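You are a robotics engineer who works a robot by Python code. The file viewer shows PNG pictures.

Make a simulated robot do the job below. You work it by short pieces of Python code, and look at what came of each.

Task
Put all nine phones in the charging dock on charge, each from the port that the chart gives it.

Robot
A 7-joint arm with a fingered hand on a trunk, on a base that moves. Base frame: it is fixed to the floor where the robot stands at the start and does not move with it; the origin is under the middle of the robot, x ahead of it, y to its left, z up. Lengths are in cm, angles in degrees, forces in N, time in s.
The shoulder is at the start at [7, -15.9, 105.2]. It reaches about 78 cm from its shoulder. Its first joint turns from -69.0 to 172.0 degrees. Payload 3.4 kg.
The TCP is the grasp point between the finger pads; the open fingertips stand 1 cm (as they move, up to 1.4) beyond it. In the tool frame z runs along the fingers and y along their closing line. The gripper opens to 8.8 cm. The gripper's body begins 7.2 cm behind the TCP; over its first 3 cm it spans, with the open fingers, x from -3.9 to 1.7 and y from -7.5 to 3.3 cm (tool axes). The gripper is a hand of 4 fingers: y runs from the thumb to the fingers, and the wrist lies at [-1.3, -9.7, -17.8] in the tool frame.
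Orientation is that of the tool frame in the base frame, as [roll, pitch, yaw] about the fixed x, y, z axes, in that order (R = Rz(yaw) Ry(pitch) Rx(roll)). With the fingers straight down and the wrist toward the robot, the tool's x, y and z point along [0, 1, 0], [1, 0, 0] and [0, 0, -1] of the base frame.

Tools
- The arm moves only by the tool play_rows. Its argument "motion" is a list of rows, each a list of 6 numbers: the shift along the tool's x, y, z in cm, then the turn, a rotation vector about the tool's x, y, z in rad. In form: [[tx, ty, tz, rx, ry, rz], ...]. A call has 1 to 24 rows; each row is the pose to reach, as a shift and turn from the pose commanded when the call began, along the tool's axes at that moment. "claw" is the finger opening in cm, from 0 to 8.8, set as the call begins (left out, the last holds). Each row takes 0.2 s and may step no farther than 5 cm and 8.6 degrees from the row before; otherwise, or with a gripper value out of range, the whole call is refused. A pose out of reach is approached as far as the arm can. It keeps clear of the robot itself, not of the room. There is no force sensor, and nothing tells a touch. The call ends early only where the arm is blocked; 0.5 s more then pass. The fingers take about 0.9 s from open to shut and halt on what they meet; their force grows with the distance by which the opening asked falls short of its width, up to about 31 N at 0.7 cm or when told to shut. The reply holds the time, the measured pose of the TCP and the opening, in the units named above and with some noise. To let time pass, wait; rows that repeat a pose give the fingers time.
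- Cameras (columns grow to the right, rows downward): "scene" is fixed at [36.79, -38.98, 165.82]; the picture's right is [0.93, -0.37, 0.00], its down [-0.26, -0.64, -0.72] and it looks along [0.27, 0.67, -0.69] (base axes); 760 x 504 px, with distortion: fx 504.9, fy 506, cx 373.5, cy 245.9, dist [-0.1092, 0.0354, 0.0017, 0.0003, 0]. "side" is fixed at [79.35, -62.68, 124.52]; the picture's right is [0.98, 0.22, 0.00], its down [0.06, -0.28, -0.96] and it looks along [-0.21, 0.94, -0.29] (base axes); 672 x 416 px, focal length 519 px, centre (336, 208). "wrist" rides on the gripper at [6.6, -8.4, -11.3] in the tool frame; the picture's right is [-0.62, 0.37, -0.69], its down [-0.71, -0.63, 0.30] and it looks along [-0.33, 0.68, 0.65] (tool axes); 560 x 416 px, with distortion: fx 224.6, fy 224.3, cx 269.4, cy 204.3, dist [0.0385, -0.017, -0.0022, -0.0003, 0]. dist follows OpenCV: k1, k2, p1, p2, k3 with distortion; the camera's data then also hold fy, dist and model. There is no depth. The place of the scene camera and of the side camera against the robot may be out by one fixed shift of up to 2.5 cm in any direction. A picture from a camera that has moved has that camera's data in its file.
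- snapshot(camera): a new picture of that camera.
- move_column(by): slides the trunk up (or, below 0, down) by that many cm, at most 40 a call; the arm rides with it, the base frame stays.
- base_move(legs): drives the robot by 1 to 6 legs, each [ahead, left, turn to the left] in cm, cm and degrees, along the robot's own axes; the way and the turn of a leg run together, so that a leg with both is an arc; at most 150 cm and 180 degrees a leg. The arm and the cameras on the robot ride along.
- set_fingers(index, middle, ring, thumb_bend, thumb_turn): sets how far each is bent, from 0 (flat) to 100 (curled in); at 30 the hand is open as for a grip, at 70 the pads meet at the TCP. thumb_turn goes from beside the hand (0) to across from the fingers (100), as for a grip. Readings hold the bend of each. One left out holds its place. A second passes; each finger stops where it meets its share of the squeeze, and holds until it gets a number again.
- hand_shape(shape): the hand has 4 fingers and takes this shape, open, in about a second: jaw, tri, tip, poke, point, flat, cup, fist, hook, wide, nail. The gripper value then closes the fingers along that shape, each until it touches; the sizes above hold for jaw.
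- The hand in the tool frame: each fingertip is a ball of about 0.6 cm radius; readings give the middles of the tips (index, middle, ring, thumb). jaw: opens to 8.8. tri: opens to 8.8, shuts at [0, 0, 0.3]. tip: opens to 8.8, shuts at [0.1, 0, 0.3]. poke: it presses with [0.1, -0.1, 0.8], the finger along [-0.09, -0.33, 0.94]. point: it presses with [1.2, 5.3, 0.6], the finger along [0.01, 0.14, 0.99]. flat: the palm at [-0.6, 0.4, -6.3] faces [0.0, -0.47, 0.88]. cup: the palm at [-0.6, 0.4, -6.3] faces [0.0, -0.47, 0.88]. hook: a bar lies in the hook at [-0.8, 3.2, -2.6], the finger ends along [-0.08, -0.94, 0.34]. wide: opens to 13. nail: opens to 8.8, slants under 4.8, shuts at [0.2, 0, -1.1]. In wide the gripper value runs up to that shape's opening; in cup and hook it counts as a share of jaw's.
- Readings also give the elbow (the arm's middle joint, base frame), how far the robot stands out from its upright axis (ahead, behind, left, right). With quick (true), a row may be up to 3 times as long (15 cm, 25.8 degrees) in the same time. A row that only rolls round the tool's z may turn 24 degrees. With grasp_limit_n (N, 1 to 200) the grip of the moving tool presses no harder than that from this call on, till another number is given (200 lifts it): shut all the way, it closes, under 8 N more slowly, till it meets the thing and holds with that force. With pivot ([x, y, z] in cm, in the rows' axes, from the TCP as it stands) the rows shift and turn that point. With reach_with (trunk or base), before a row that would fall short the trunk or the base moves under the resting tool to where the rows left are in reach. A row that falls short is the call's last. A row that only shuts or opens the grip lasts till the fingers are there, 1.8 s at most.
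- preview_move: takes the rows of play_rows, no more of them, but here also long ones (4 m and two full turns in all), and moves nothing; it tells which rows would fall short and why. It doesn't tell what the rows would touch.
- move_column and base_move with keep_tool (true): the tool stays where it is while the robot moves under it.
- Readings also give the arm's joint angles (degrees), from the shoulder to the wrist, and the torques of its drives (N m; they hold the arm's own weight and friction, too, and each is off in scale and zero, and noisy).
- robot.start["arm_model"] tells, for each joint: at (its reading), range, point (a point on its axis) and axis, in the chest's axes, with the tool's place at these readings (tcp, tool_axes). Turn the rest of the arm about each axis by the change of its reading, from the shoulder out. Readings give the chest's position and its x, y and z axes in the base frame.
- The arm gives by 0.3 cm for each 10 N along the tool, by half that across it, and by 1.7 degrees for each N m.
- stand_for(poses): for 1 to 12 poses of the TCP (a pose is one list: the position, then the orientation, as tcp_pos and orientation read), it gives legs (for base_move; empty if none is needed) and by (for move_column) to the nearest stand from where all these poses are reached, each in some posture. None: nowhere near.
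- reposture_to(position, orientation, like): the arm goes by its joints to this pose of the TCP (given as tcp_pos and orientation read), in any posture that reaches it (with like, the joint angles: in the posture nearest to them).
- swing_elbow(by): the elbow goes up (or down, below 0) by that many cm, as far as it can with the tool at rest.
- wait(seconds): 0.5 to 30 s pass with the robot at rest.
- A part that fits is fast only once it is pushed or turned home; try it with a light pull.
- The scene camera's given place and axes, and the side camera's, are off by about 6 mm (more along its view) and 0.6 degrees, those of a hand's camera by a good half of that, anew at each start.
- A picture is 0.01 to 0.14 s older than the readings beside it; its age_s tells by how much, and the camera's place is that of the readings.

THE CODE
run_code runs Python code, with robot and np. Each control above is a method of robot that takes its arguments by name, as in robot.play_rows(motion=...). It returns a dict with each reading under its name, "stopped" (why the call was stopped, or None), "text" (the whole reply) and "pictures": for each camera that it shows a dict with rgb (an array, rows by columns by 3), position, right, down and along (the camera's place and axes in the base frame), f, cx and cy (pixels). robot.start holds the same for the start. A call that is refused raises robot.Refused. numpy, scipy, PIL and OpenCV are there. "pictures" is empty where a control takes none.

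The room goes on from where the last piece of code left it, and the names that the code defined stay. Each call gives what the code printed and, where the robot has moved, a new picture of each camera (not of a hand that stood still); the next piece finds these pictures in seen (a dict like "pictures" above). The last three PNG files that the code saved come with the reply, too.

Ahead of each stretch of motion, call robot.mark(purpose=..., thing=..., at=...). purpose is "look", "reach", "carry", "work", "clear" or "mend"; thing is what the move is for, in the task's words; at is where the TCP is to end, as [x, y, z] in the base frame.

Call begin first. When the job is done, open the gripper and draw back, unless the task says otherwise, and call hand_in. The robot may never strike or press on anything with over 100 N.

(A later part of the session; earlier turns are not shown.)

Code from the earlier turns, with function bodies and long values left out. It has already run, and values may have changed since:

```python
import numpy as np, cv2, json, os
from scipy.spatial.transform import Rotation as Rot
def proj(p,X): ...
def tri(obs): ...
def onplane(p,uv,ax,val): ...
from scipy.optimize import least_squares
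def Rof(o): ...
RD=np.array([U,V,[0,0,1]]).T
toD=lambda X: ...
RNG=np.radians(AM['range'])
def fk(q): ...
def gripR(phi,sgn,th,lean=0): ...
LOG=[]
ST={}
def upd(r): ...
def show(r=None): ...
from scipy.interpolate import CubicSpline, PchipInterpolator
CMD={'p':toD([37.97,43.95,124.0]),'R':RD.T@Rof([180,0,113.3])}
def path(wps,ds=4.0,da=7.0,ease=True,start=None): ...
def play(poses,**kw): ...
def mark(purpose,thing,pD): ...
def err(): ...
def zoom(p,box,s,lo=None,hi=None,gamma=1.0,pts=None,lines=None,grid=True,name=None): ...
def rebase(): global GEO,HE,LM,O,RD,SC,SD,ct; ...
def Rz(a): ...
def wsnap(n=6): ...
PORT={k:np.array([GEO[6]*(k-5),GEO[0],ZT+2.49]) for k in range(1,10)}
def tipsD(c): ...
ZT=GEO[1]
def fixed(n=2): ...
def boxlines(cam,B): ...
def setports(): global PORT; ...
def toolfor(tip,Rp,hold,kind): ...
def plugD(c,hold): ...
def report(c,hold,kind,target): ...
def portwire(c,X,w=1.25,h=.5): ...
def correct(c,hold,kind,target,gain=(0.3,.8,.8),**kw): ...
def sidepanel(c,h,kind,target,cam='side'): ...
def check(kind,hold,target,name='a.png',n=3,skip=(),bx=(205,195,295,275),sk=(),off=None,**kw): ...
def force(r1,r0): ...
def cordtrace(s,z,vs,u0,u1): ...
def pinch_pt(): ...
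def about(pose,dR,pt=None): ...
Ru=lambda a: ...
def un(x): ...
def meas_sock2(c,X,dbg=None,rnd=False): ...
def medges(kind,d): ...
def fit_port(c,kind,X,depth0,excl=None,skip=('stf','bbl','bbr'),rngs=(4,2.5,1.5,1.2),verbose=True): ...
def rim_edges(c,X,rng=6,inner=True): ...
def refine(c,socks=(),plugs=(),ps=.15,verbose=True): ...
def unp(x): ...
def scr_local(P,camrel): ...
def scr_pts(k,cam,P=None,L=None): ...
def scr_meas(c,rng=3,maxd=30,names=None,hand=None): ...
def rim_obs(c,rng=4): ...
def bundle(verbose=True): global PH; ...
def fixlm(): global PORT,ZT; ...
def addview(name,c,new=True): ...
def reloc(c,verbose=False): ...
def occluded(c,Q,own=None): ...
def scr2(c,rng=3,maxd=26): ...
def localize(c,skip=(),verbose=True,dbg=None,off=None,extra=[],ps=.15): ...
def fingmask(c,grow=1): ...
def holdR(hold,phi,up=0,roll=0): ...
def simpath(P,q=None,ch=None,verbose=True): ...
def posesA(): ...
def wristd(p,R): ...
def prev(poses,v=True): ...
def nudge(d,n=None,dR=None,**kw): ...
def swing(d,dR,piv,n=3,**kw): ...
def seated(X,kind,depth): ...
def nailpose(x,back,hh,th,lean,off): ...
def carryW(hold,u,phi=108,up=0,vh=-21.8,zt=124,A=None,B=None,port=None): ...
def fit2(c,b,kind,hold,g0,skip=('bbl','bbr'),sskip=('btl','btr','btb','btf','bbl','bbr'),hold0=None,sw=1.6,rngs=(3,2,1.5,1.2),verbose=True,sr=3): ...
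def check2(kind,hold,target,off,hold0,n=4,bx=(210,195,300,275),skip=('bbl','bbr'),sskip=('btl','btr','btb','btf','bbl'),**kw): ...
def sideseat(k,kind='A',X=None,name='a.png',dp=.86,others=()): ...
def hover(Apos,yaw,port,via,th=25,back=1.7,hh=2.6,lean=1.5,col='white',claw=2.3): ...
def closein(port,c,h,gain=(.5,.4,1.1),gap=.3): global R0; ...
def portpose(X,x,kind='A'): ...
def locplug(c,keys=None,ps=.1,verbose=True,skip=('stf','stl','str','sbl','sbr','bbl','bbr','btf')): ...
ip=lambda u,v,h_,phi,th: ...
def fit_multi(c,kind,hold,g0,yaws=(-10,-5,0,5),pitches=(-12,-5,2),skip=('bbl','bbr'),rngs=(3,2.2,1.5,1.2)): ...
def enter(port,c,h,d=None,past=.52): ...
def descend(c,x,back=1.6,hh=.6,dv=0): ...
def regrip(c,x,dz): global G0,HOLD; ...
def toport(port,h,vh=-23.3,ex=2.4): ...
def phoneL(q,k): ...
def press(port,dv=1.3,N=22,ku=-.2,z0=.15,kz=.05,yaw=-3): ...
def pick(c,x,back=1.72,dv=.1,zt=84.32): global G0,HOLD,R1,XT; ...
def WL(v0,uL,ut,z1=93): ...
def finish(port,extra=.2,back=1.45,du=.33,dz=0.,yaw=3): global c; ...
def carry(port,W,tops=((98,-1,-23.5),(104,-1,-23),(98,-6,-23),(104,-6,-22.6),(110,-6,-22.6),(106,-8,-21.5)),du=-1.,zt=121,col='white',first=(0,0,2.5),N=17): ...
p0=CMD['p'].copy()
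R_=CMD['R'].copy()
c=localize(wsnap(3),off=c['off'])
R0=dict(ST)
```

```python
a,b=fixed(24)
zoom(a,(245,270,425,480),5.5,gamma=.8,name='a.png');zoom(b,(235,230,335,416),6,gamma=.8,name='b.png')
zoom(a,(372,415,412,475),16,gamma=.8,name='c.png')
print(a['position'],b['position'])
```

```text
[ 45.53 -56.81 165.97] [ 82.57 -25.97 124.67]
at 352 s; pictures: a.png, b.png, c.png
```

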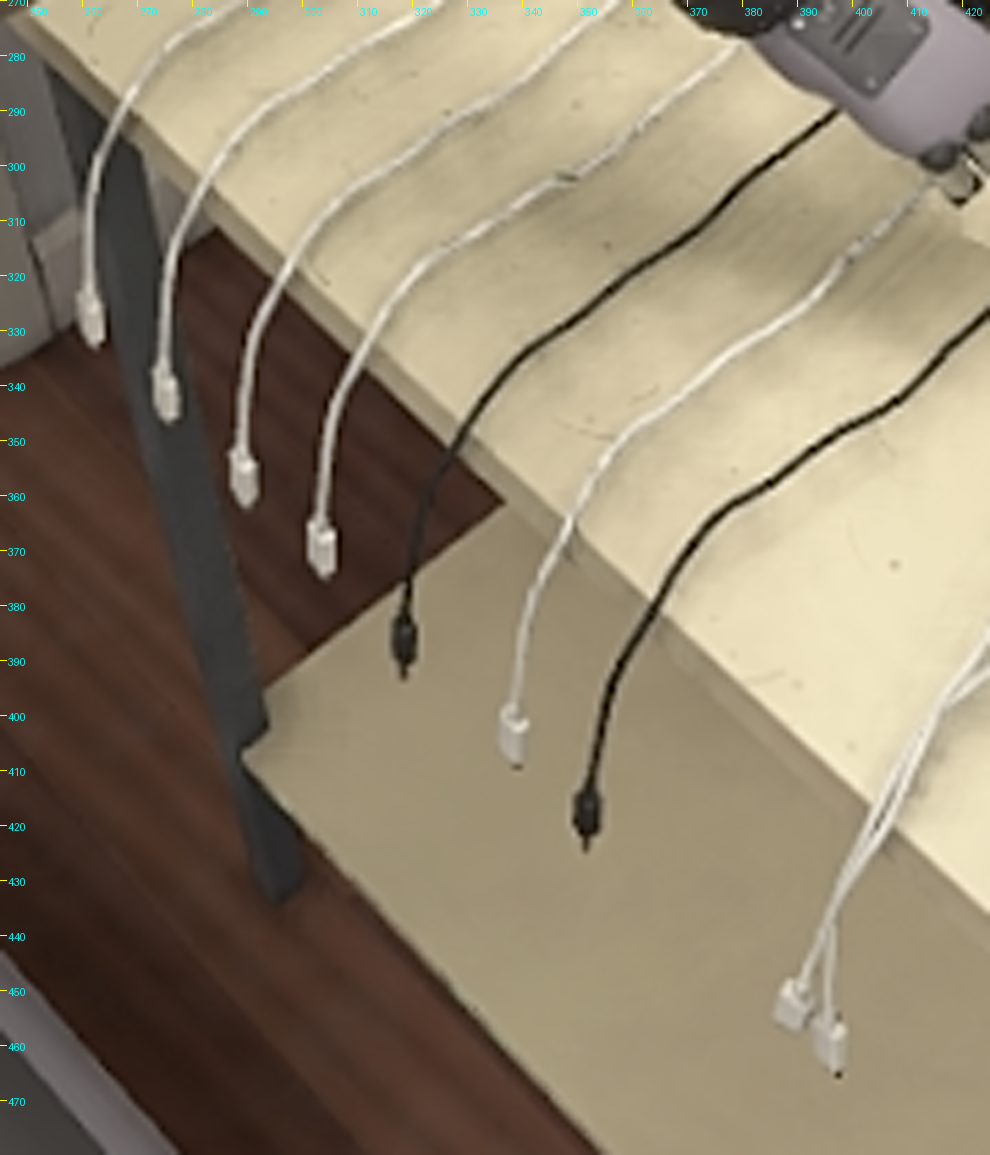

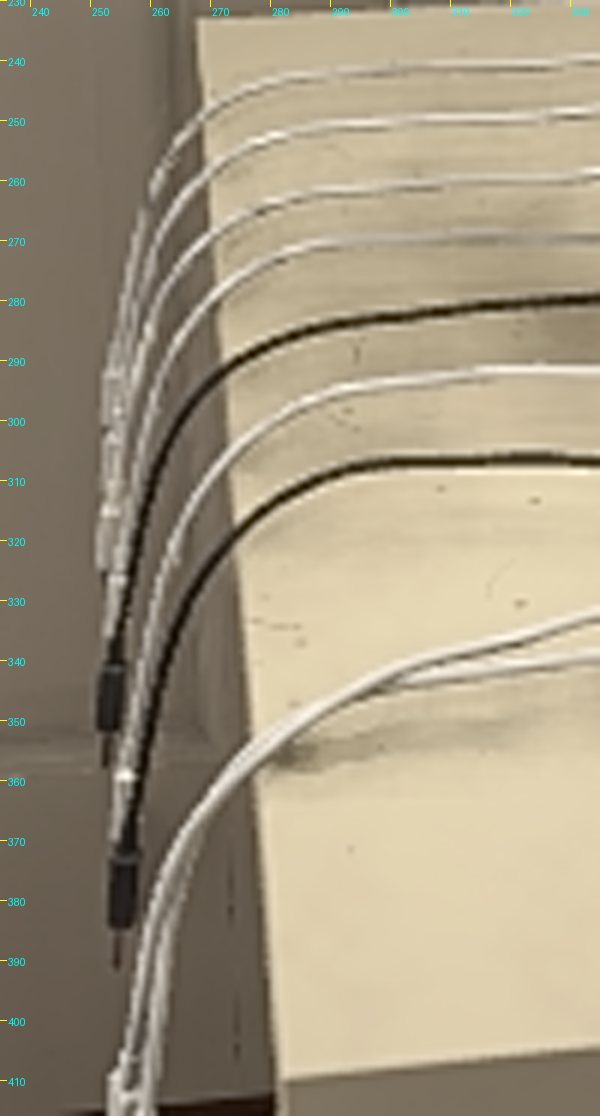

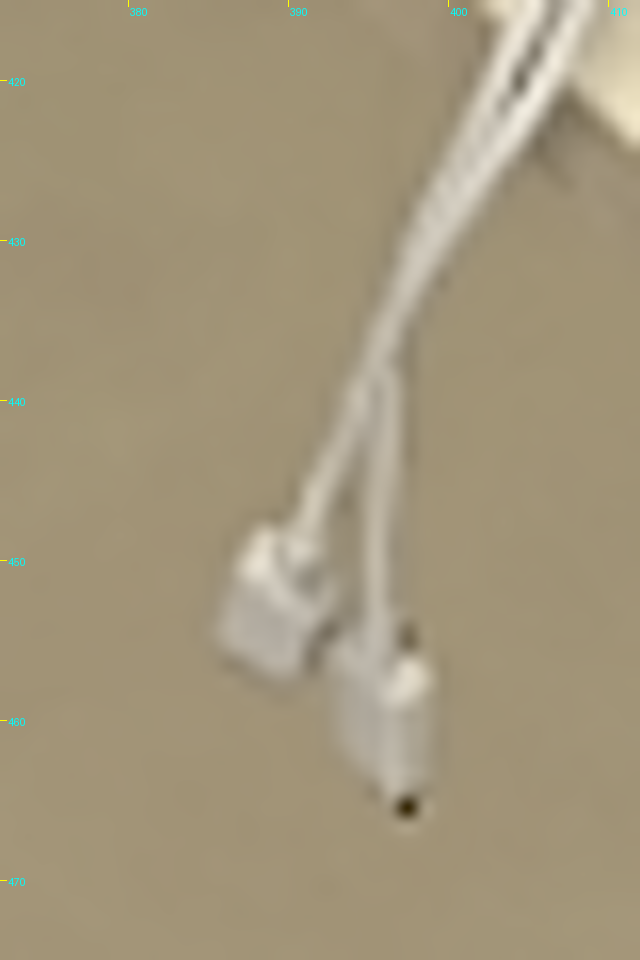

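```python
for nm,sa,sb in [('7 rear',(351.9,413.5),(255.8,372.5)),('7 tip',(351.3,424.5),(254.3,391.5)),('5 rear',(318.6,382.3),(253.8,340)),('5 tip',(318.3,393),(252.3,358)),('6 rear',(338.5,398.8),(255.7,359))]:
    print(nm,tri([(a,sa),(b,sb)]))
for nm,sa in [('L',(390.2,449.5)),('R',(395.5,456))]:
    for z in (77.5,78,78.5,79): X=onplane(a,sa,2,z);print(nm,X,proj(b,X)[0])
zoom(b,(240,380,280,416),22,gamma=.8,name='b.png');zoom(a,(385,335,475,450),10,gamma=1.3,name='a.png');zoom(b,(250,315,400,416),8,gamma=1.3,name='c.png')
print(toD(ST['chest position']),np.array(ST['chest axes']),ST.keys())
```

```text
7 rear (array([  9.41, -28.08,  75.76]), [array([-0.3,  0.7]), array([ 0.8, -0.6])])
7 tip (array([  9.68, -28.57,  72.39]), [array([-0.1,  0.3]), array([ 0.3, -0.2])])
5 rear (array([ -0.16, -28.43,  75.98]), [array([-0.3,  0.5]), array([ 0.5, -0.4])])
5 tip (array([ -0.11, -28.9 ,  72.39]), [array([-0.2,  0.4]), array([ 0.4, -0.3])])
6 rear (array([  5.29, -27.99,  75.67]), [array([-0.6,  1.3]), array([ 1.4, -1. ])])
L [ 20.   -28.24  77.5 ] [255.17 405.42]
L [ 20.15 -28.4   78.  ] [253.81 403.16]
L [ 20.29 -28.56  78.5 ] [252.45 400.88]
L [ 20.44 -28.73  79.  ] [251.07 398.58]
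R [ 21.51 -28.41  77.5 ] [253.94 412.62]
R [ 21.64 -28.57  78.  ] [252.56 410.3 ]
R [ 21.78 -28.73  78.5 ] [251.16 407.96]
R [ 21.92 -28.89  79.  ] [249.76 405.6 ]
[-19.94 -61.69 117.59] [[ 0.92  0.4  -0.  ]
 [-0.4   0.92  0.  ]
 [ 0.   -0.    1.  ]] dict_keys(['stopped', 'text', 't', 'tcp_pos', 'orientation', 'opening', 'shape', 'bend', 'fingertips', 'joint angles', 'joint torques', 'elbow', 'trunk travel left (down, up)', 'robot x, y, heading', 'stands out', 'chest position', 'chest axes', 'p', 'R', "joints allow a turn about the tool's z of"])
at 352 s; pictures: b.png, a.png, c.png
```

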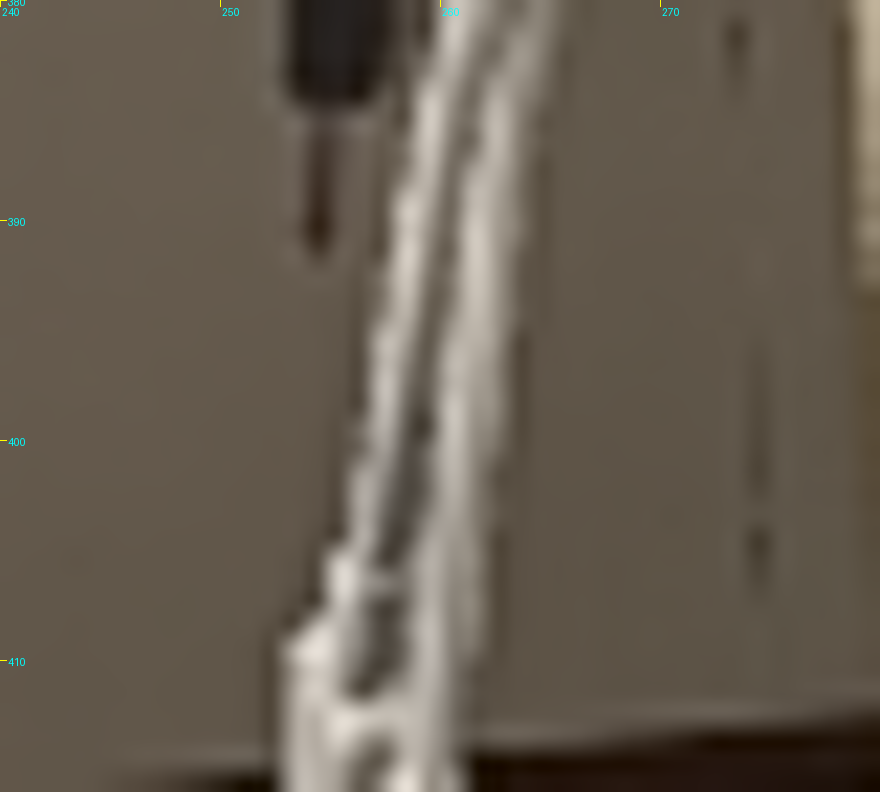

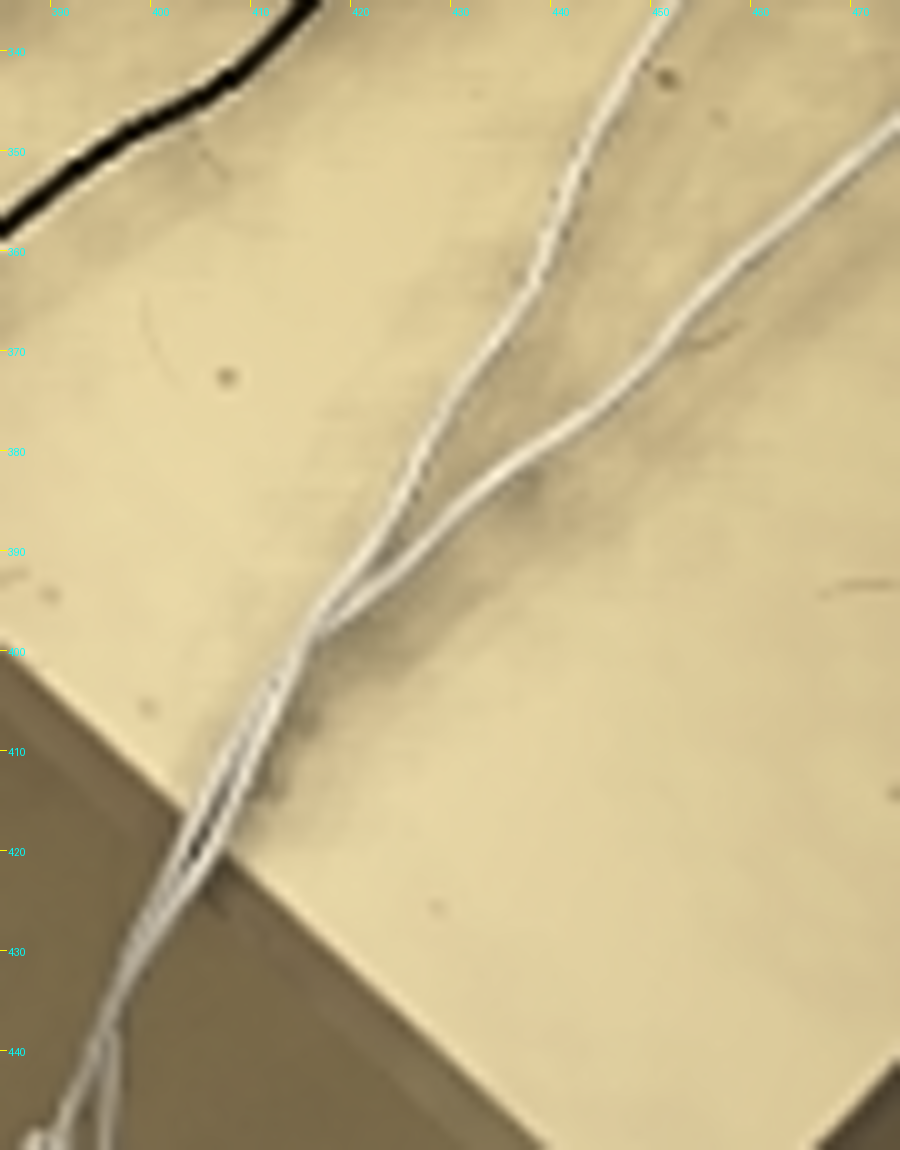

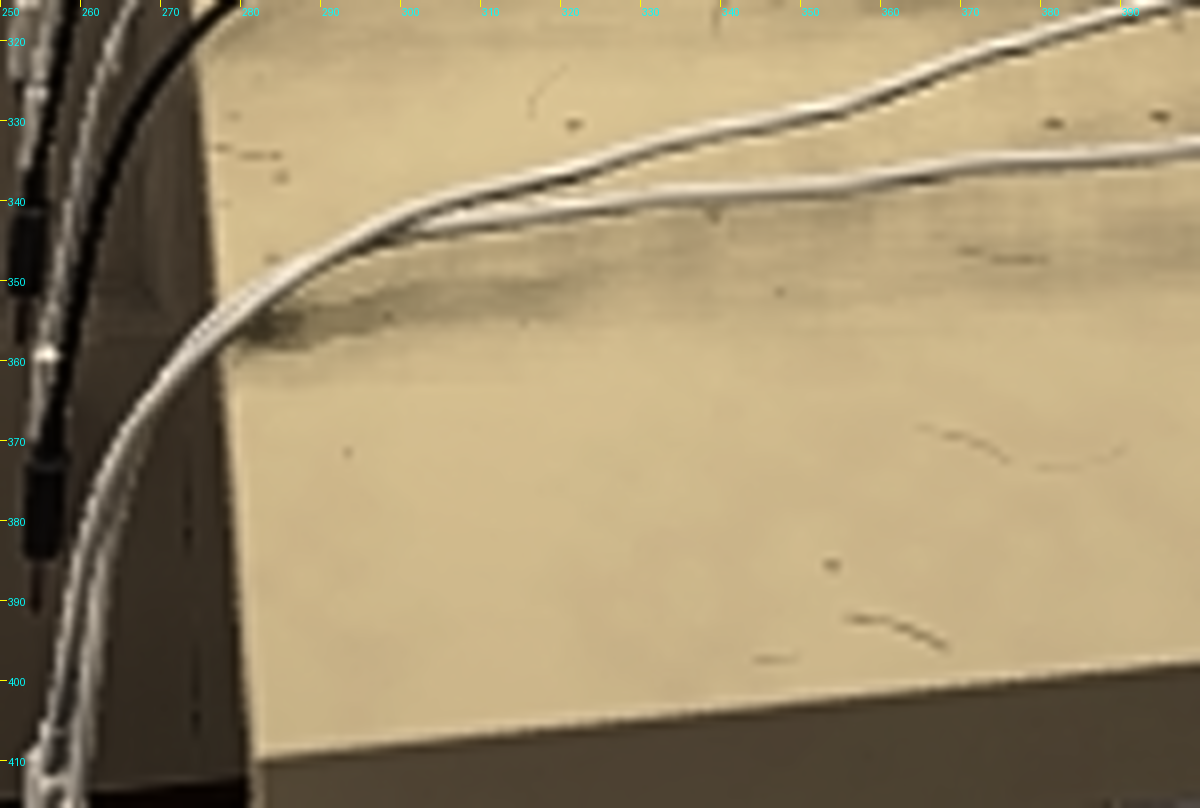

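```python
def plugR(phi,down=0,roll=0): return Rz(phi)@Rof([roll,down,0])
def handR(phi,down,th,roll=0): return plugR(phi,down,roll)@gripR(0,1,th)
CH=toD(ST['chest position']);RC=RD.T@np.array(ST['chest axes']).T
def ik2(p,R,q,ch=None,Rc=None,reg=.02):
    ch=CH if ch is None else ch;Rc=RC if Rc is None else Rc
    pc,Rc_=Rc.T@(np.array(p)-ch),Rc.T@R;mid=RNG.mean(1);half=(RNG[:,1]-RNG[:,0])/2
    def f(x):
        pp,RR,_,_=fk(x);return np.r_[pp-pc,20*Rot.from_matrix(RR@Rc_.T).as_rotvec(),reg*10*((x-mid)/half)**4,reg*(x-q)]
    s=least_squares(f,np.clip(q,RNG[:,0]+1e-4,RNG[:,1]-1e-4),bounds=(RNG[:,0],RNG[:,1]),max_nfev=60)
    return s.x,np.linalg.norm(s.fun[:6])
def chain(W,q,ch=None,Rc=None,v=True):
    ch=CH if ch is None else ch;Rc=RC if Rc is None else Rc;worst=1e9
    for p,R in W:
        q,e=ik2(p,R,q,ch,Rc);m=np.degrees(np.minimum(q-RNG[:,0],RNG[:,1]-q)).min();worst=min(worst,m if e<.2 else -e)
        if v: print(np.round(p,0),np.round(np.degrees(q)),'err %.2f margin %d'%(e,m),'elbow',np.round(ch+Rc@fk(q)[3][3]))
    return q,worst
qn=np.radians(ST['joint angles'])
for u in (18,0,-20):
    print(u)
    W=[((u,-3,93),handR(90,0,25)),((u-3,-10,97),handR(135,0,25)),((u-4,-18,98),handR(180,0,25)),((u-2,-25,95),handR(225,10,25)),((u,-30,90),handR(265,30,25)),((u,-32,82),handR(270,60,25)),((u,-31,76),handR(270,82,25)),((u,-28.3,74.7),handR(270,82,25))]
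    chain(W,qn)
```

```text
18
[18 -3 93] [119.  48.  27.  87.  64.  60. -29.] err 0.00 margin 50 elbow [ 15. -35. 125.]
[ 15 -10  97] [109.  90.  62. 112.  52.  51. -87.] err 0.00 margin 31 elbow [ 24. -50. 117.]
[ 14 -18  98] [ 129.  107.   53.  108.   99.   53. -171.] err 0.01 margin 0 elbow [ 23. -57. 112.]
[ 16 -25  95] [ 43. 104. 117.  99. -40. -59. -60.] err 0.01 margin 29 elbow [ 23. -55. 122.]
[ 18 -30  90] [  80.  106.   80.  101.  -51.  -69. -104.] err 0.00 margin 41 elbow [ 23. -58. 118.]
[ 18 -32  82] [ 110.  125.   43.  103.  -53.  -54. -144.] err 0.00 margin 22 elbow [ 20. -66. 111.]
[ 18 -31  76] [ 137.  147.   33.   87.  -59.  -65. -172.] err 0.02 margin 0 elbow [ 13. -67.  99.]
[ 18. -28.  75.] [ 144.  145.   29.   82.  -60.  -64. -172.] err 0.01 margin 0 elbow [ 13. -65.  98.]
0
[ 0 -3 93] [118.  21.  29.  92.  79.  66. -11.] err 0.00 margin 43 elbow [  3. -29. 128.]
[ -3 -10  97] [118.  61.  48. 125.  44.  65. -46.] err 0.00 margin 19 elbow [ 19. -39. 123.]
[ -4 -18  98] [161.  44.  -8. 132.  -3.   8. -21.] err 0.00 margin 9 elbow [ 15. -44. 135.]
[ -2 -25  95] [ 152.   23.  -21.  128.   61.  -35. -125.] err 0.01 margin 15 elbow [  7. -40. 139.]
[  0 -30  90] [ 158.   49.  -22.  131.    8.  -22. -132.] err 0.00 margin 12 elbow [ 17. -44. 133.]
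[  0 -32  82] [123.  45. -24. 133. -82.  48. -77.] err 0.01 margin 10 elbow [ 16. -36. 126.]
[  0 -31  76] [  85.   67.    9.  116.  -90.   56. -100.] err 0.00 margin 27 elbow [ 21. -42. 114.]
[  0. -28.  75.] [ 82.  62.  13. 111. -87.  56. -97.] err 0.00 margin 32 elbow [ 20. -40. 113.]
-20
[-20  -3  93] [103.  -2.  50.  69.  84.  86. -10.] err 0.00 margin 20 elbow [ -8. -27. 122.]
[-23 -10  97] [118.  15.  52. 111.  62.  70. -21.] err 0.00 margin 33 elbow [ -0. -29. 129.]
[-24 -18  98] [113.  41.  59. 131.  45.  51. -59.] err 0.00 margin 13 elbow [ 11. -32. 125.]
[-22 -25  95] [130.  36.  34. 133.  52.  15. -99.] err 0.00 margin 10 elbow [ 10. -34. 131.]
[-20 -30  90] [128.  29.  25. 138.   1.  10. -93.] err 0.00 margin 5 elbow [  7. -33. 131.]
[-20 -32  82] [ 100.   19.   21.  140.  -25.   62. -103.] err 0.00 margin 3 elbow [  3. -27. 119.]
[-20 -31  76] [  71.   25.   27.  122.  -45.   78. -123.] err 0.00 margin 21 elbow [  5. -30. 107.]
[-20. -28.  75.] [  72.   23.   27.  117.  -44.   74. -118.] err 0.00 margin 26 elbow [  5. -30. 107.]
at 352 s; pictures: none, as the robot has not moved
```

```python
def rollpath(Ra,Rb,sgn,n=8):
    """half turn from Ra to Rb; sgn=+1: plug passes through +u, -1: through -u"""
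    rv=Rot.from_matrix(Rb@Ra.T).as_rotvec();an=np.linalg.norm(rv);ax=rv/an
    mid=Rot.from_rotvec(rv/2).as_matrix()@Ra
    if np.sign(mid[0,0])!=sgn: an-=2*np.pi
    return [Rot.from_rotvec(ax*an*(i+1)/n).as_matrix()@Ra for i in range(n)]
Rp=handR(270,82,25);Rf=handR(90,0,25)
for u,uf in ((15,19.2),(20,9.6),(0,-9.6),(-20,-14.4)):
  for sg in(-1,1):
    pts=np.array([(uf,-8,95),(u,-15,97),(u,-22,96),(u,-28,93),(u,-33,88),(u,-34,83),(u,-33,79),(u,-31,76)])
    W1=list(zip(pts,rollpath(Rf,Rp,sg)))+[(np.array([u,-28.3,74.7]),Rp)]
    W2=W1[-3::-1]+[(np.array([uf,-1.,92.4]),Rf)]
    print(u,sg,end=' ');r=prev(W1+W2)
    q,w=chain(W1,qn,v=False);print('   own',np.round(np.degrees(q)),w)
print(r['text'])
```

```text
15 -1 every row is in reach
   own [  87.   77.   10.   89. -119.   58.  -64.] 1.0116597272539885
15 1 every row is in reach
   own [134. 133.  17.  89. 140.  48.  -1.] 12.878052486629542
20 -1 every row is in reach
   own [  83.   65.   -3.   77. -107.   75.  -61.] 7.552229027203257
20 1 every row is in reach
   own [139. 132.  19.  77. 140.  58.  -2.] 13.800428592385122
0 -1 would fall short: row 3, 4, 5, 6, 7, 13, 14, 15, 16 (row 3: joint 4 at its end (1 is at the shoulder); short by 3.5 cm and 11.0 degrees; another posture of the arm reaches the last pose; with reach_with the robot looks for a place from which the rows are in re
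   own [ 82.  62.  13. 111. -87.  56. -97.] -7.095195005155978
0 1 would fall short: row 5, 6, 12, 13 (row 5: joint 4 at its end (1 is at the shoulder); short by 5.2 cm and 16.0 degrees; another posture of the arm reaches the last pose; with reach_with the robot looks for a place from which the rows are in reach)
   own [133. 134.  -0. 111. 133.  20.   3.] -0.5232633877151541
-20 -1 would fall short: row 4, 5, 6, 7, 8, 9, 10, 11, 12, 13 (row 4: the arm would meet the robot's body; short by 1.9 cm and 6.0 degrees; another posture of the arm reaches the last pose; with reach_with the robot looks for a place from which the rows are in reach)
   own [  72.   23.   27.  117.  -44.   74. -119.] -4.312747674698991
-20 1 would fall short: row 5, 6, 7, 8, 9, 10, 11, 12, 13, 14 (row 5: joint 4 at its end (1 is at the shoulder); short by 4.1 cm and 13.0 degrees; another posture of the arm reaches the last pose; with reach_with the robot looks for a place from which the rows are i
   own [-23.  35. 141. 117. -18.  15. 142.] -1.7547650868284286
would fall short: row 5, 6, 7, 8, 9, 10, 11, 12, 13, 14 (row 5: joint 4 at its end (1 is at the shoulder); short by 4.1 cm and 13.0 degrees; another posture of the arm reaches the last pose; with reach_with the robot looks for a place from which the rows are in reach)
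fingertips at the last pose, as now bent (base frame): [[66.3, 34.1, 93.5], [63.6, 35.2, 95.9], [62.0, 34.9, 95.9], [64.9, 37.2, 93.7]]
at 352 s; pictures: scene, wrist, side
```

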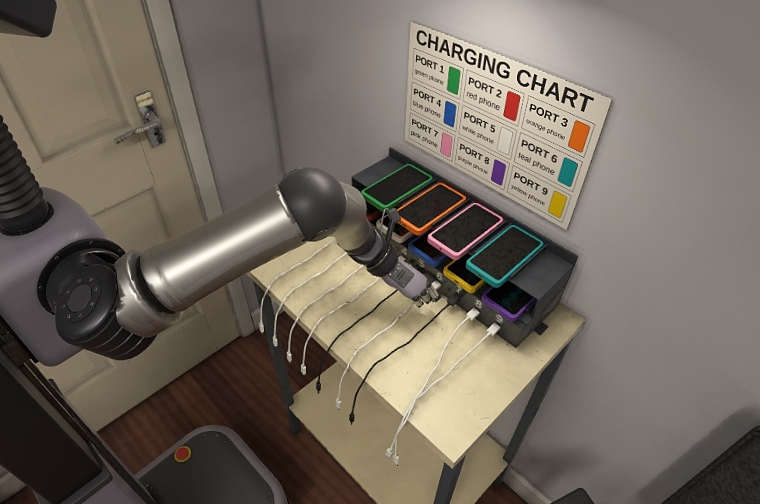

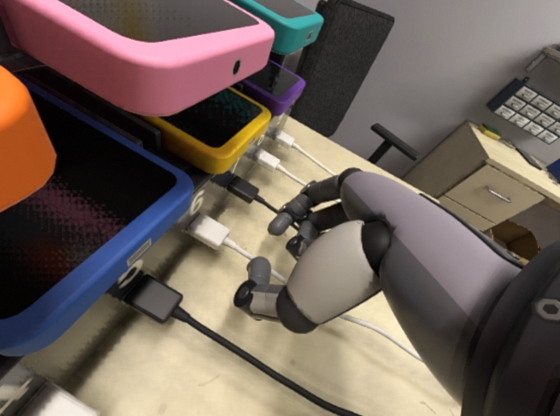

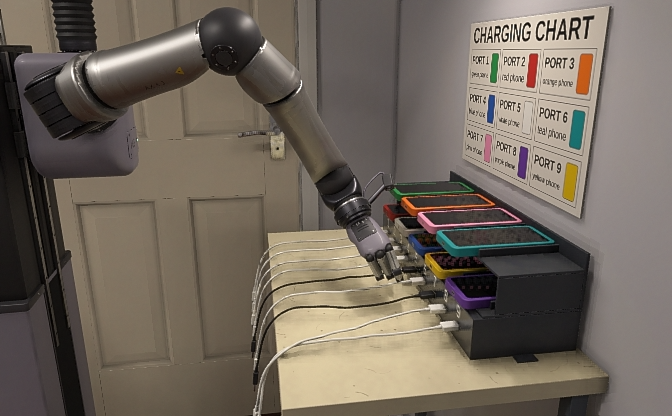

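```python
print(ST['trunk travel left (down, up)'],ST['stands out'],ST['robot x, y, heading'],np.degrees(np.arctan2(RC[1,0],RC[0,0])))
PHONE={1:'green',2:'red',3:'orange',4:'blue',5:'white',6:'teal',7:'pink',8:'purple',9:'yellow'}
def turn(Ra,Rb,sgn):
    rv=Rot.from_matrix(Rb@Ra.T).as_rotvec();an=np.linalg.norm(rv);ax=rv/an
    if np.sign((Rot.from_rotvec(rv/2).as_matrix()@Ra)[0,0])!=sgn: an-=2*np.pi
    return lambda t:Rot.from_rotvec(ax*an*t).as_matrix()@Ra
def carryW(pp,Rp,pf,Rf,sg=1):
    T=turn(Rp,Rf,sg);u=pp[0];uf,zf=pf[0],pf[2]
    return [(np.array(p,float),T(t)) for p,t in [(pp+[0,-.5,3.5],.04),((u,-29.5,83),.2),((u+sg*.5,-28.5,89),.42),((u*.7+uf*.3+sg*1.5,-23,max(94,zf-2)),.66),((uf+sg*1,-14,zf+2),.9),(pf+[0,-3.5,.5],1),(pf,1)]]
def cyc(k,sg=1,th=25):
    u=PORT[k][0];X=LM[PHONE[k]];Rp=handR(270,82,th);Rf=handR(90,0,th);pp=np.array([u,-28.2,74.6]);pf=X+[0,-3.5,0]
    W=carryW(pp,Rp,pf,Rf,sg);return [(X+[0,-.6,0],Rf)]+W[::-1]+[(pp,Rp)]
for k in (8,9,6,5,1):
    print(k);chain(cyc(k),qn)
```

```text
[-79.9, 4.1] [59.2, 25.3, 26.0, 33.6] [7.53, 18.86, 23.3] 91.78148194098732
8
[19. -1. 92.] [114.  44.  27.  78.  68.  55. -33.] err 0.00 margin 55 elbow [ 13. -33. 124.]
[19. -3. 92.] [116.  52.  32.  87.  60.  61. -31.] err 0.00 margin 53 elbow [ 16. -36. 123.]
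[19. -7. 93.] [118.  62.  35.  97.  53.  68. -31.] err 0.00 margin 46 elbow [ 19. -39. 122.]
[ 20. -14.  94.] [118.  81.  49. 109.  56.  81. -31.] err 0.00 margin 33 elbow [ 23. -47. 119.]
[ 18. -23.  94.] [ 91.  99.  82. 117.  81.  84. -11.] err 0.00 margin 26 elbow [ 24. -55. 117.]
[ 16. -28.  89.] [ 90. 112.  71. 118. 103.  65.   2.] err 0.00 margin 26 elbow [ 23. -61. 117.]
[ 15. -30.  83.] [111. 121.  42. 107. 122.  54.   3.] err 0.00 margin 25 elbow [ 21. -65. 111.]
[ 15. -29.  78.] [126. 130.  25.  96. 136.  48.   2.] err 0.00 margin 16 elbow [ 18. -66. 105.]
[ 15. -28.  75.] [134. 133.  17.  88. 140.  48.  -1.] err 0.00 margin 14 elbow [ 17. -65. 103.]
9
[10. -1. 92.] [116.  31.  26.  84.  74.  60. -21.] err 0.00 margin 53 elbow [  8. -31. 126.]
[10. -3. 92.] [120.  34.  24.  93.  70.  62. -16.] err 0.00 margin 50 elbow [ 10. -32. 127.]
[10. -7. 93.] [124.  39.  23. 103.  65.  65. -12.] err 0.00 margin 40 elbow [ 12. -34. 128.]
[ 11. -14.  94.] [131.  61.  29. 117.  67.  77.  -9.] err 0.00 margin 27 elbow [ 19. -41. 125.]
[ 18. -23.  94.] [ 92.  99.  81. 116.  81.  85. -12.] err 0.00 margin 27 elbow [ 24. -55. 117.]
[ 21. -28.  89.] [ 92. 112.  71. 108. 107.  69.  -8.] err 0.00 margin 34 elbow [ 23. -61. 116.]
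[ 20. -30.  83.] [116. 121.  42.  96. 123.  63.  -3.] err 0.00 margin 25 elbow [ 21. -64. 110.]
[ 20. -29.  78.] [131. 129.  27.  85. 136.  58.   0.] err 0.00 margin 17 elbow [ 18. -64. 105.]
[ 20. -28.  75.] [140. 132.  19.  77. 140.  58.  -2.] err 0.00 margin 15 elbow [ 17. -63. 102.]
6
[14. -1. 98.] [122.  42.  31.  85.  71.  65. -34.] err 0.00 margin 48 elbow [ 13. -34. 127.]
[14. -3. 98.] [124.  49.  33.  94.  65.  70. -31.] err 0.00 margin 45 elbow [ 15. -36. 127.]
[14. -7. 98.] [128.  57.  34. 104.  60.  76. -30.] err 0.00 margin 39 elbow [ 18. -39. 126.]
[ 15. -14. 100.] [130.  76.  45. 115.  64.  90. -27.] err 0.00 margin 25 elbow [ 22. -46. 122.]
[  9. -23.  96.] [105.  92.  71. 128.  82.  90.   6.] err 0.00 margin 15 elbow [ 24. -51. 117.]
[  6. -28.  89.] [ 92. 107.  66. 133.  91.  59.  25.] err 0.00 margin 10 elbow [ 23. -59. 116.]
[  5. -30.  83.] [104. 116.  38. 125. 111.  34.  19.] err 0.00 margin 19 elbow [ 22. -63. 113.]
[  5. -29.  78.] [123. 129.  15. 113. 130.  29.   7.] err 0.00 margin 18 elbow [ 18. -66. 106.]
[  5. -28.  75.] [132. 134.   7. 105. 137.  29.   0.] err 0.00 margin 13 elbow [ 17. -66. 103.]
5
[-10.  -1.  92.] [108.   9.  40.  77.  83.  75. -13.] err 0.00 margin 31 elbow [ -3. -27. 124.]
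[-10.  -4.  92.] [112.  10.  38.  86.  83.  75.  -7.] err 0.00 margin 32 elbow [ -2. -27. 126.]
[-10.  -7.  93.] [117.  11.  36.  96.  84.  75.  -0.] err 0.00 margin 33 elbow [ -2. -28. 128.]
[ -9. -14.  94.] [125.  20.  38. 113.  91.  73.  15.] err 0.00 margin 31 elbow [  3. -31. 131.]
[ -1. -23.  94.] [124.  68.  45. 134.  86.  77.  31.] err 0.00 margin 10 elbow [ 21. -42. 123.]
[  1. -28.  89.] [101. 101.  56. 139.  84.  58.  39.] err 0.00 margin 4 elbow [ 24. -56. 115.]
[  0. -30.  83.] [100. 108.  34. 131.  98.  22.  35.] err 0.00 margin 12 elbow [ 23. -60. 114.]
[  0. -29.  78.] [129. 100. -10. 120.  51. -16. 100.] err 0.00 margin 24 elbow [ 23. -56. 112.]
[  0. -28.  75.] [141. 112. -21. 111.  35. -17. 114.] err 0.00 margin 28 elbow [ 21. -59. 107.]
1
[-14.  -1.  98.] [113.   4.  44.  73.  89.  81. -17.] err 0.00 margin 26 elbow [ -5. -28. 126.]
[-14.  -3.  98.] [117.   5.  43.  83.  90.  81. -11.] err 0.00 margin 28 elbow [ -5. -28. 128.]
[-14.  -7.  98.] [122.   6.  43.  93.  92.  81.  -5.] err 0.00 margin 29 elbow [ -4. -29. 130.]
[-13. -14. 100.] [129.  15.  46. 109. 101.  79.  12.] err 0.00 margin 34 elbow [  0. -32. 133.]
[-17. -23.  96.] [119.  32.  58. 126.  99.  69.  55.] err 0.00 margin 17 elbow [  8. -31. 128.]
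[-19. -28.  89.] [ 94.  48.  61. 141.  61.  52. 103.] err 0.00 margin 3 elbow [ 14. -33. 118.]
[-20. -30.  83.] [ 30.  60.  99. 139.  14.  42. 127.] err 0.00 margin 5 elbow [ 18. -45. 104.]
[-20. -29.  78.] [-13.  46. 131. 126. -16.  25. 146.] err 0.00 margin 15 elbow [ 14. -57.  97.]
[-20. -28.  75.] [-23.  35. 141. 117. -18.  15. 142.] err 0.00 margin 6 elbow [ 11. -61.  95.]
at 352 s; pictures: none, as the robot has not moved
```

```python
def dens(P,n=400):
    P=np.array(P,float);s=np.r_[0,np.cumsum(np.linalg.norm(np.diff(P,axis=0),axis=1))];return PchipInterpolator(s,P)(np.linspace(0,s[-1],n))
def cord3(sa,sb):
    B=dens(sb);out=[]
    for q in sa:
        X=np.array([onplane(a,q,2,z) for z in np.arange(83,89,.02)]);d=np.linalg.norm(proj(b,X)[:,None]-B[None],axis=2).min(1);out.append(np.r_[X[d.argmin()],d.min()])
    return np.array(out)
print(cord3([(452,335.5),(445,347),(441,356),(438.3,363.5),(430,375),(424,386),(417,395.5),(413,405),(407.5,418)],[(420,311),(395,315.5),(372,322),(355,328),(335,332),(318,337.5),(300,342),(285,350),(278,354.5),(270,363)]))
print(cord3([(474,347),(457,362),(447,374),(435,382.5),(420,396),(411,404),(404,416)],[(430,328),(399,333.5),(372,335.5),(355,338),(330,340),(305,343),(290,347),(278,354.5),(270,363)]))
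print(ST['fingertips'],ST['shape'])
for r in LOG:
    if r.get('shape')=='tip': print(r['t'],r['opening'],r['fingertips'],r['bend'])
```

```text
[[ 15.2   -7.15  87.08   0.04]
 [ 15.92 -10.    86.92   0.09]
 [ 16.67 -11.99  86.84   0.06]
 [ 17.39 -13.55  86.84   0.15]
 [ 17.92 -16.41  86.8    0.08]
 [ 18.61 -18.73  86.62   0.15]
 [ 18.95 -20.89  86.42   0.12]
 [ 19.66 -22.65  86.28   0.16]
 [ 20.44 -24.78  85.54   0.08]]
[[ 19.67  -6.    86.78   0.14]
 [ 19.5  -10.75  86.66   0.15]
 [ 19.88 -14.01  86.7    0.19]
 [ 19.45 -16.74  86.48   0.06]
 [ 19.34 -20.53  86.3    0.16]
 [ 19.16 -22.59  85.88   0.12]
 [ 19.6  -24.74  85.02   0.1 ]]
[[0.25, 1.71, -1.06], [-0.7, -0.22, -4.06], [-2.07, -0.53, -4.68], [0.19, -1.75, -1.2]] nail
4.9 8.81 [[-0.04, 4.82, 0.17], [-0.83, -0.25, -3.64], [-2.05, -0.52, -4.19], [0.01, -4.98, 0.05]] [31.0, 90.0, 92.0, 33.0, 97.0]
8.1 2.9 [[0.05, 1.84, 0.35], [-0.82, -0.31, -3.91], [-2.1, -0.55, -4.7], [0.03, -1.97, 0.23]] [57.0, 93.0, 95.0, 56.0, 100.0]
9.6 2.9 [[0.05, 1.84, 0.35], [-0.82, -0.31, -3.91], [-2.1, -0.55, -4.7], [0.03, -1.97, 0.23]] [57.0, 93.0, 95.0, 56.0, 100.0]
10.7 2.81 [[0.05, 1.84, 0.35], [-0.82, -0.31, -3.91], [-2.1, -0.55, -4.7], [0.1, -2.04, 0.26]] [57.0, 93.0, 95.0, 57.0, 100.0]
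11.6 0.98 [[0.03, 1.09, 0.37], [-0.82, -0.31, -3.91], [-2.1, -0.55, -4.7], [0.22, -1.56, 0.42]] [64.0, 93.0, 95.0, 64.0, 100.0]
13.2 0.0 [[0.63, -2.14, -1.06], [-0.84, -0.11, -4.17], [-2.07, -0.62, -4.95], [-0.48, 1.13, -0.49]] [80.0, 94.0, 97.0, 79.0, 100.0]
71.4 7.83 [[0.1, 4.55, 0.27], [-0.72, -0.33, -3.93], [-2.17, -0.58, -4.64], [0.09, -4.91, 0.14]] [32.0, 93.0, 95.0, 36.0, 98.0]
75.3 2.0 [[0.07, 1.62, 0.4], [-0.68, -0.32, -3.87], [-2.07, -0.59, -4.58], [-0.08, -1.68, 0.1]] [60.0, 93.0, 95.0, 60.0, 100.0]
76.6 2.21 [[0.07, 1.53, 0.35], [-0.68, -0.32, -3.87], [-2.07, -0.59, -4.58], [-0.08, -1.68, 0.1]] [61.0, 93.0, 95.0, 60.0, 100.0]
77.4 1.41 [[0.14, 1.29, 0.38], [-0.68, -0.32, -3.87], [-2.07, -0.59, -4.58], [-0.02, -1.64, 0.21]] [62.0, 93.0, 95.0, 61.0, 100.0]
78.7 0.91 [[0.17, 0.68, 0.49], [-0.74, -0.28, -4.73], [-2.13, -0.6, -5.21], [-0.09, -1.46, 0.19]] [67.0, 99.0, 99.0, 61.0, 100.0]
79.8 1.07 [[0.13, 0.79, 0.41], [-0.68, -0.15, -4.93], [-2.13, -0.42, -5.5], [0.11, -1.59, 0.26]] [67.0, 100.0, 100.0, 60.0, 100.0]
86.0 0.97 [[0.13, 0.79, 0.41], [-0.72, -0.19, -4.77], [-2.21, -0.43, -5.45], [-0.05, -1.61, 0.26]] [66.0, 100.0, 100.0, 61.0, 100.0]
88.8 1.01 [[0.13, 0.79, 0.41], [-0.72, -0.19, -4.77], [-2.07, -0.41, -5.55], [0.06, -1.58, 0.25]] [66.0, 100.0, 100.0, 61.0, 100.0]
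91.3 1.01 [[0.13, 0.79, 0.41], [-0.72, -0.19, -4.77], [-2.07, -0.41, -5.55], [0.06, -1.58, 0.25]] [66.0, 100.0, 100.0, 61.0, 100.0]
92.4 0.84 [[0.13, 0.79, 0.41], [-0.69, -0.19, -4.89], [-2.07, -0.41, -5.55], [-0.09, -1.4, 0.15]] [65.0, 100.0, 100.0, 62.0, 100.0]
93.0 0.64 [[0.13, 0.79, 0.41], [-0.69, -0.19, -4.89], [-2.07, -0.41, -5.55], [-0.06, -1.28, 0.18]] [66.0, 100.0, 100.0, 62.0, 100.0]
93.8 0.54 [[0.13, 0.79, 0.41], [-0.69, -0.19, -4.89], [-2.07, -0.41, -5.55], [-0.34, -1.23, 0.09]] [66.0, 100.0, 100.0, 62.0, 100.0]
94.7 0.51 [[0.0, 1.04, 0.47], [-0.69, -0.19, -4.89], [-2.07, -0.41, -5.55], [-0.45, -1.03, 0.17]] [63.0, 100.0, 100.0, 62.0, 100.0]
95.8 0.5 [[0.0, 1.04, 0.47], [-0.69, -0.19, -4.89], [-2.07, -0.41, -5.55], [-0.25, -1.04, 0.15]] [63.0, 100.0, 100.0, 62.0, 100.0]
97.1 0.51 [[0.12, 0.91, 0.39], [-0.69, -0.19, -4.89], [-2.07, -0.41, -5.55], [0.23, -1.18, 0.18]] [64.0, 100.0, 100.0, 62.0, 100.0]
98.1 2.36 [[0.02, 1.78, 0.34], [-0.74, -0.18, -4.58], [-2.07, -0.46, -5.16], [0.23, -1.85, 0.27]] [58.0, 98.0, 99.0, 58.0, 100.0]
101.7 2.11 [[0.03, 1.71, 0.36], [-0.73, -0.36, -3.96], [-2.14, -0.66, -4.72], [-0.01, -1.54, 0.32]] [59.0, 93.0, 95.0, 60.0, 100.0]
102.9 2.1 [[0.03, 1.71, 0.36], [-0.73, -0.36, -3.96], [-2.14, -0.66, -4.72], [0.1, -1.68, 0.15]] [59.0, 93.0, 95.0, 60.0, 100.0]
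103.3 2.13 [[0.03, 1.71, 0.36], [-0.73, -0.36, -3.96], [-2.14, -0.66, -4.72], [0.15, -1.74, 0.06]] [59.0, 93.0, 95.0, 60.0, 100.0]
104.8 1.11 [[-0.06, 0.95, 0.28], [-0.7, -0.23, -4.58], [-2.09, -0.63, -5.1], [0.13, -1.45, 0.19]] [66.0, 97.0, 99.0, 63.0, 100.0]
106.1 0.86 [[0.22, 0.54, 0.35], [-0.67, -0.24, -4.91], [-2.13, -0.3, -5.47], [-0.03, -1.11, 0.23]] [70.0, 100.0, 100.0, 65.0, 100.0]
107.2 0.91 [[0.22, 0.54, 0.35], [-0.67, -0.24, -4.91], [-2.13, -0.3, -5.47], [0.12, -1.07, 0.21]] [70.0, 100.0, 100.0, 65.0, 100.0]
108.5 3.02 [[-0.02, 1.98, 0.32], [-0.75, -0.25, -4.13], [-2.09, -0.58, -4.71], [0.03, -2.12, 0.2]] [57.0, 94.0, 96.0, 56.0, 100.0]
109.5 3.02 [[-0.02, 1.98, 0.32], [-0.69, -0.32, -4.0], [-2.09, -0.58, -4.71], [0.03, -2.12, 0.2]] [57.0, 93.0, 95.0, 56.0, 100.0]
at 352 s; pictures: none, as the robot has not moved
```

```python
Rc8=gripR(92,1,15,0)
P=path([((8,-6.5,91),gripR(90,1,23,0)),((15.8,-9.3,91.2),Rc8)],ds=3.5)
Q=path([((15.8,-9.5,86.7),Rc8),((13.6,-22,86.4),Rc8)],start=P[-1]);r=prev(P+Q)
mark('reach','cord of the port 8 cable, to part it from its neighbour',[15.8,-9.5,86.7])
play(P);upd(robot.hand_shape(shape='tip'));show();PINCH=np.array([.08,-.15,.3])
c=localize(wsnap(4),off=np.array([0,-.2,0]));print(tipsD(c))
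```

```text
every row is in reach
t 354.9 tcpD [15.81 -9.33 91.5 ] ori [180.0, -15.0, 23.7] open 7.87 stopped None 
 q [129.7, 39.1, 10.4, 100.0, 74.2, 55.8, -27.7] tau [11.87, -4.09, 2.76, -3.0, -0.32, 0.26, -0.16] 
 tips [[0.01, 4.9, 0.16], [-0.69, -0.34, -3.88], [-2.07, -0.53, -4.68], [0.05, -4.94, 0.18]] bend [31.0, 93.0, 95.0, 33.0, 97.0] elbow [ 12.16 -35.02 129.62] chest [7.49, 18.51, 117.59]
loc +- [0.02 0.02 0.01] pts 7/8 edges 26/26 | tcp [15.73 -9.44 91.32] off [-0.07 -0.14  0.12] [ 0.1  -0.05  0.26]
[[20.62 -9.2   6.28]
 [10.79 -9.54  6.26]]
at 355 s; pictures: scene, wrist, side
```

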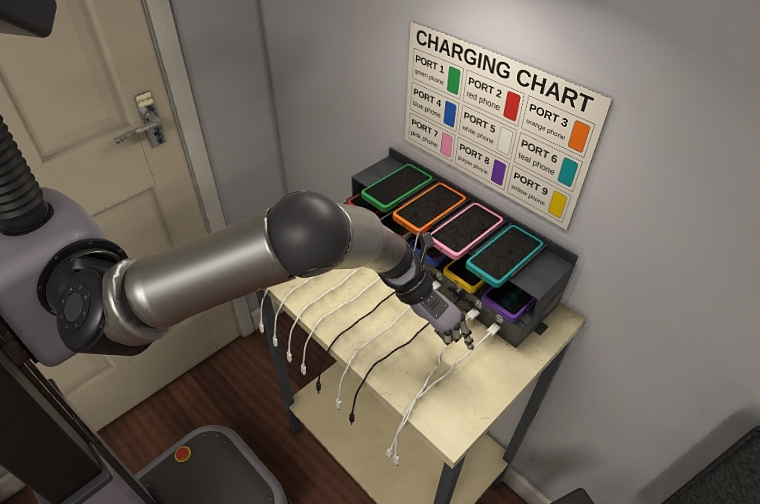

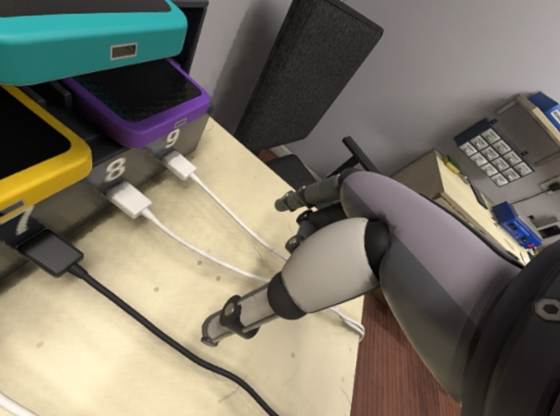

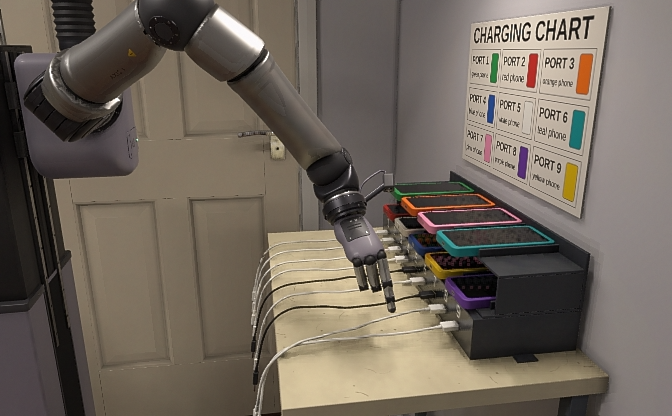

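```python
mark('mend','cord of the port 8 cable, off its neighbour',[13.6,-22,86.15])
P=path([((15.9,-9.5,88),Rc8)],ds=1.0)+path([((15.9,-10.3,86.7),Rc8),((15.3,-14,86.6),Rc8),((14.3,-18.5,86.4),Rc8),((13.6,-22,86.1),Rc8)],ds=1.5,start=(np.array([15.9,-9.5,88]),Rc8))
print(len(P));play(P,claw=2.0,grasp_limit_n=7);show()
a,b=fixed(8);zoom(a,(325,330,475,480),6,gamma=.9,name='a.png')
```

```text
14
t 358.4 tcpD [ 13.49 -22.08  86.17] ori [180.0, -15.0, 23.7] open 1.82 stopped None 
 q [132.7, 45.4, 0.2, 126.5, 50.9, 62.3, -0.5] tau [8.64, -3.68, 2.12, -0.98, -0.19, 0.45, -0.12] 
 tips [[0.0, 1.64, 0.42], [-0.69, -0.34, -3.88], [-2.07, -0.53, -4.68], [0.06, -1.72, 0.29]] bend [60.0, 93.0, 95.0, 62.0, 100.0] elbow [ 14.86 -37.2  129.01] chest [7.47, 18.5, 117.55]
at 360 s; pictures: scene, wrist, side, a.png
```

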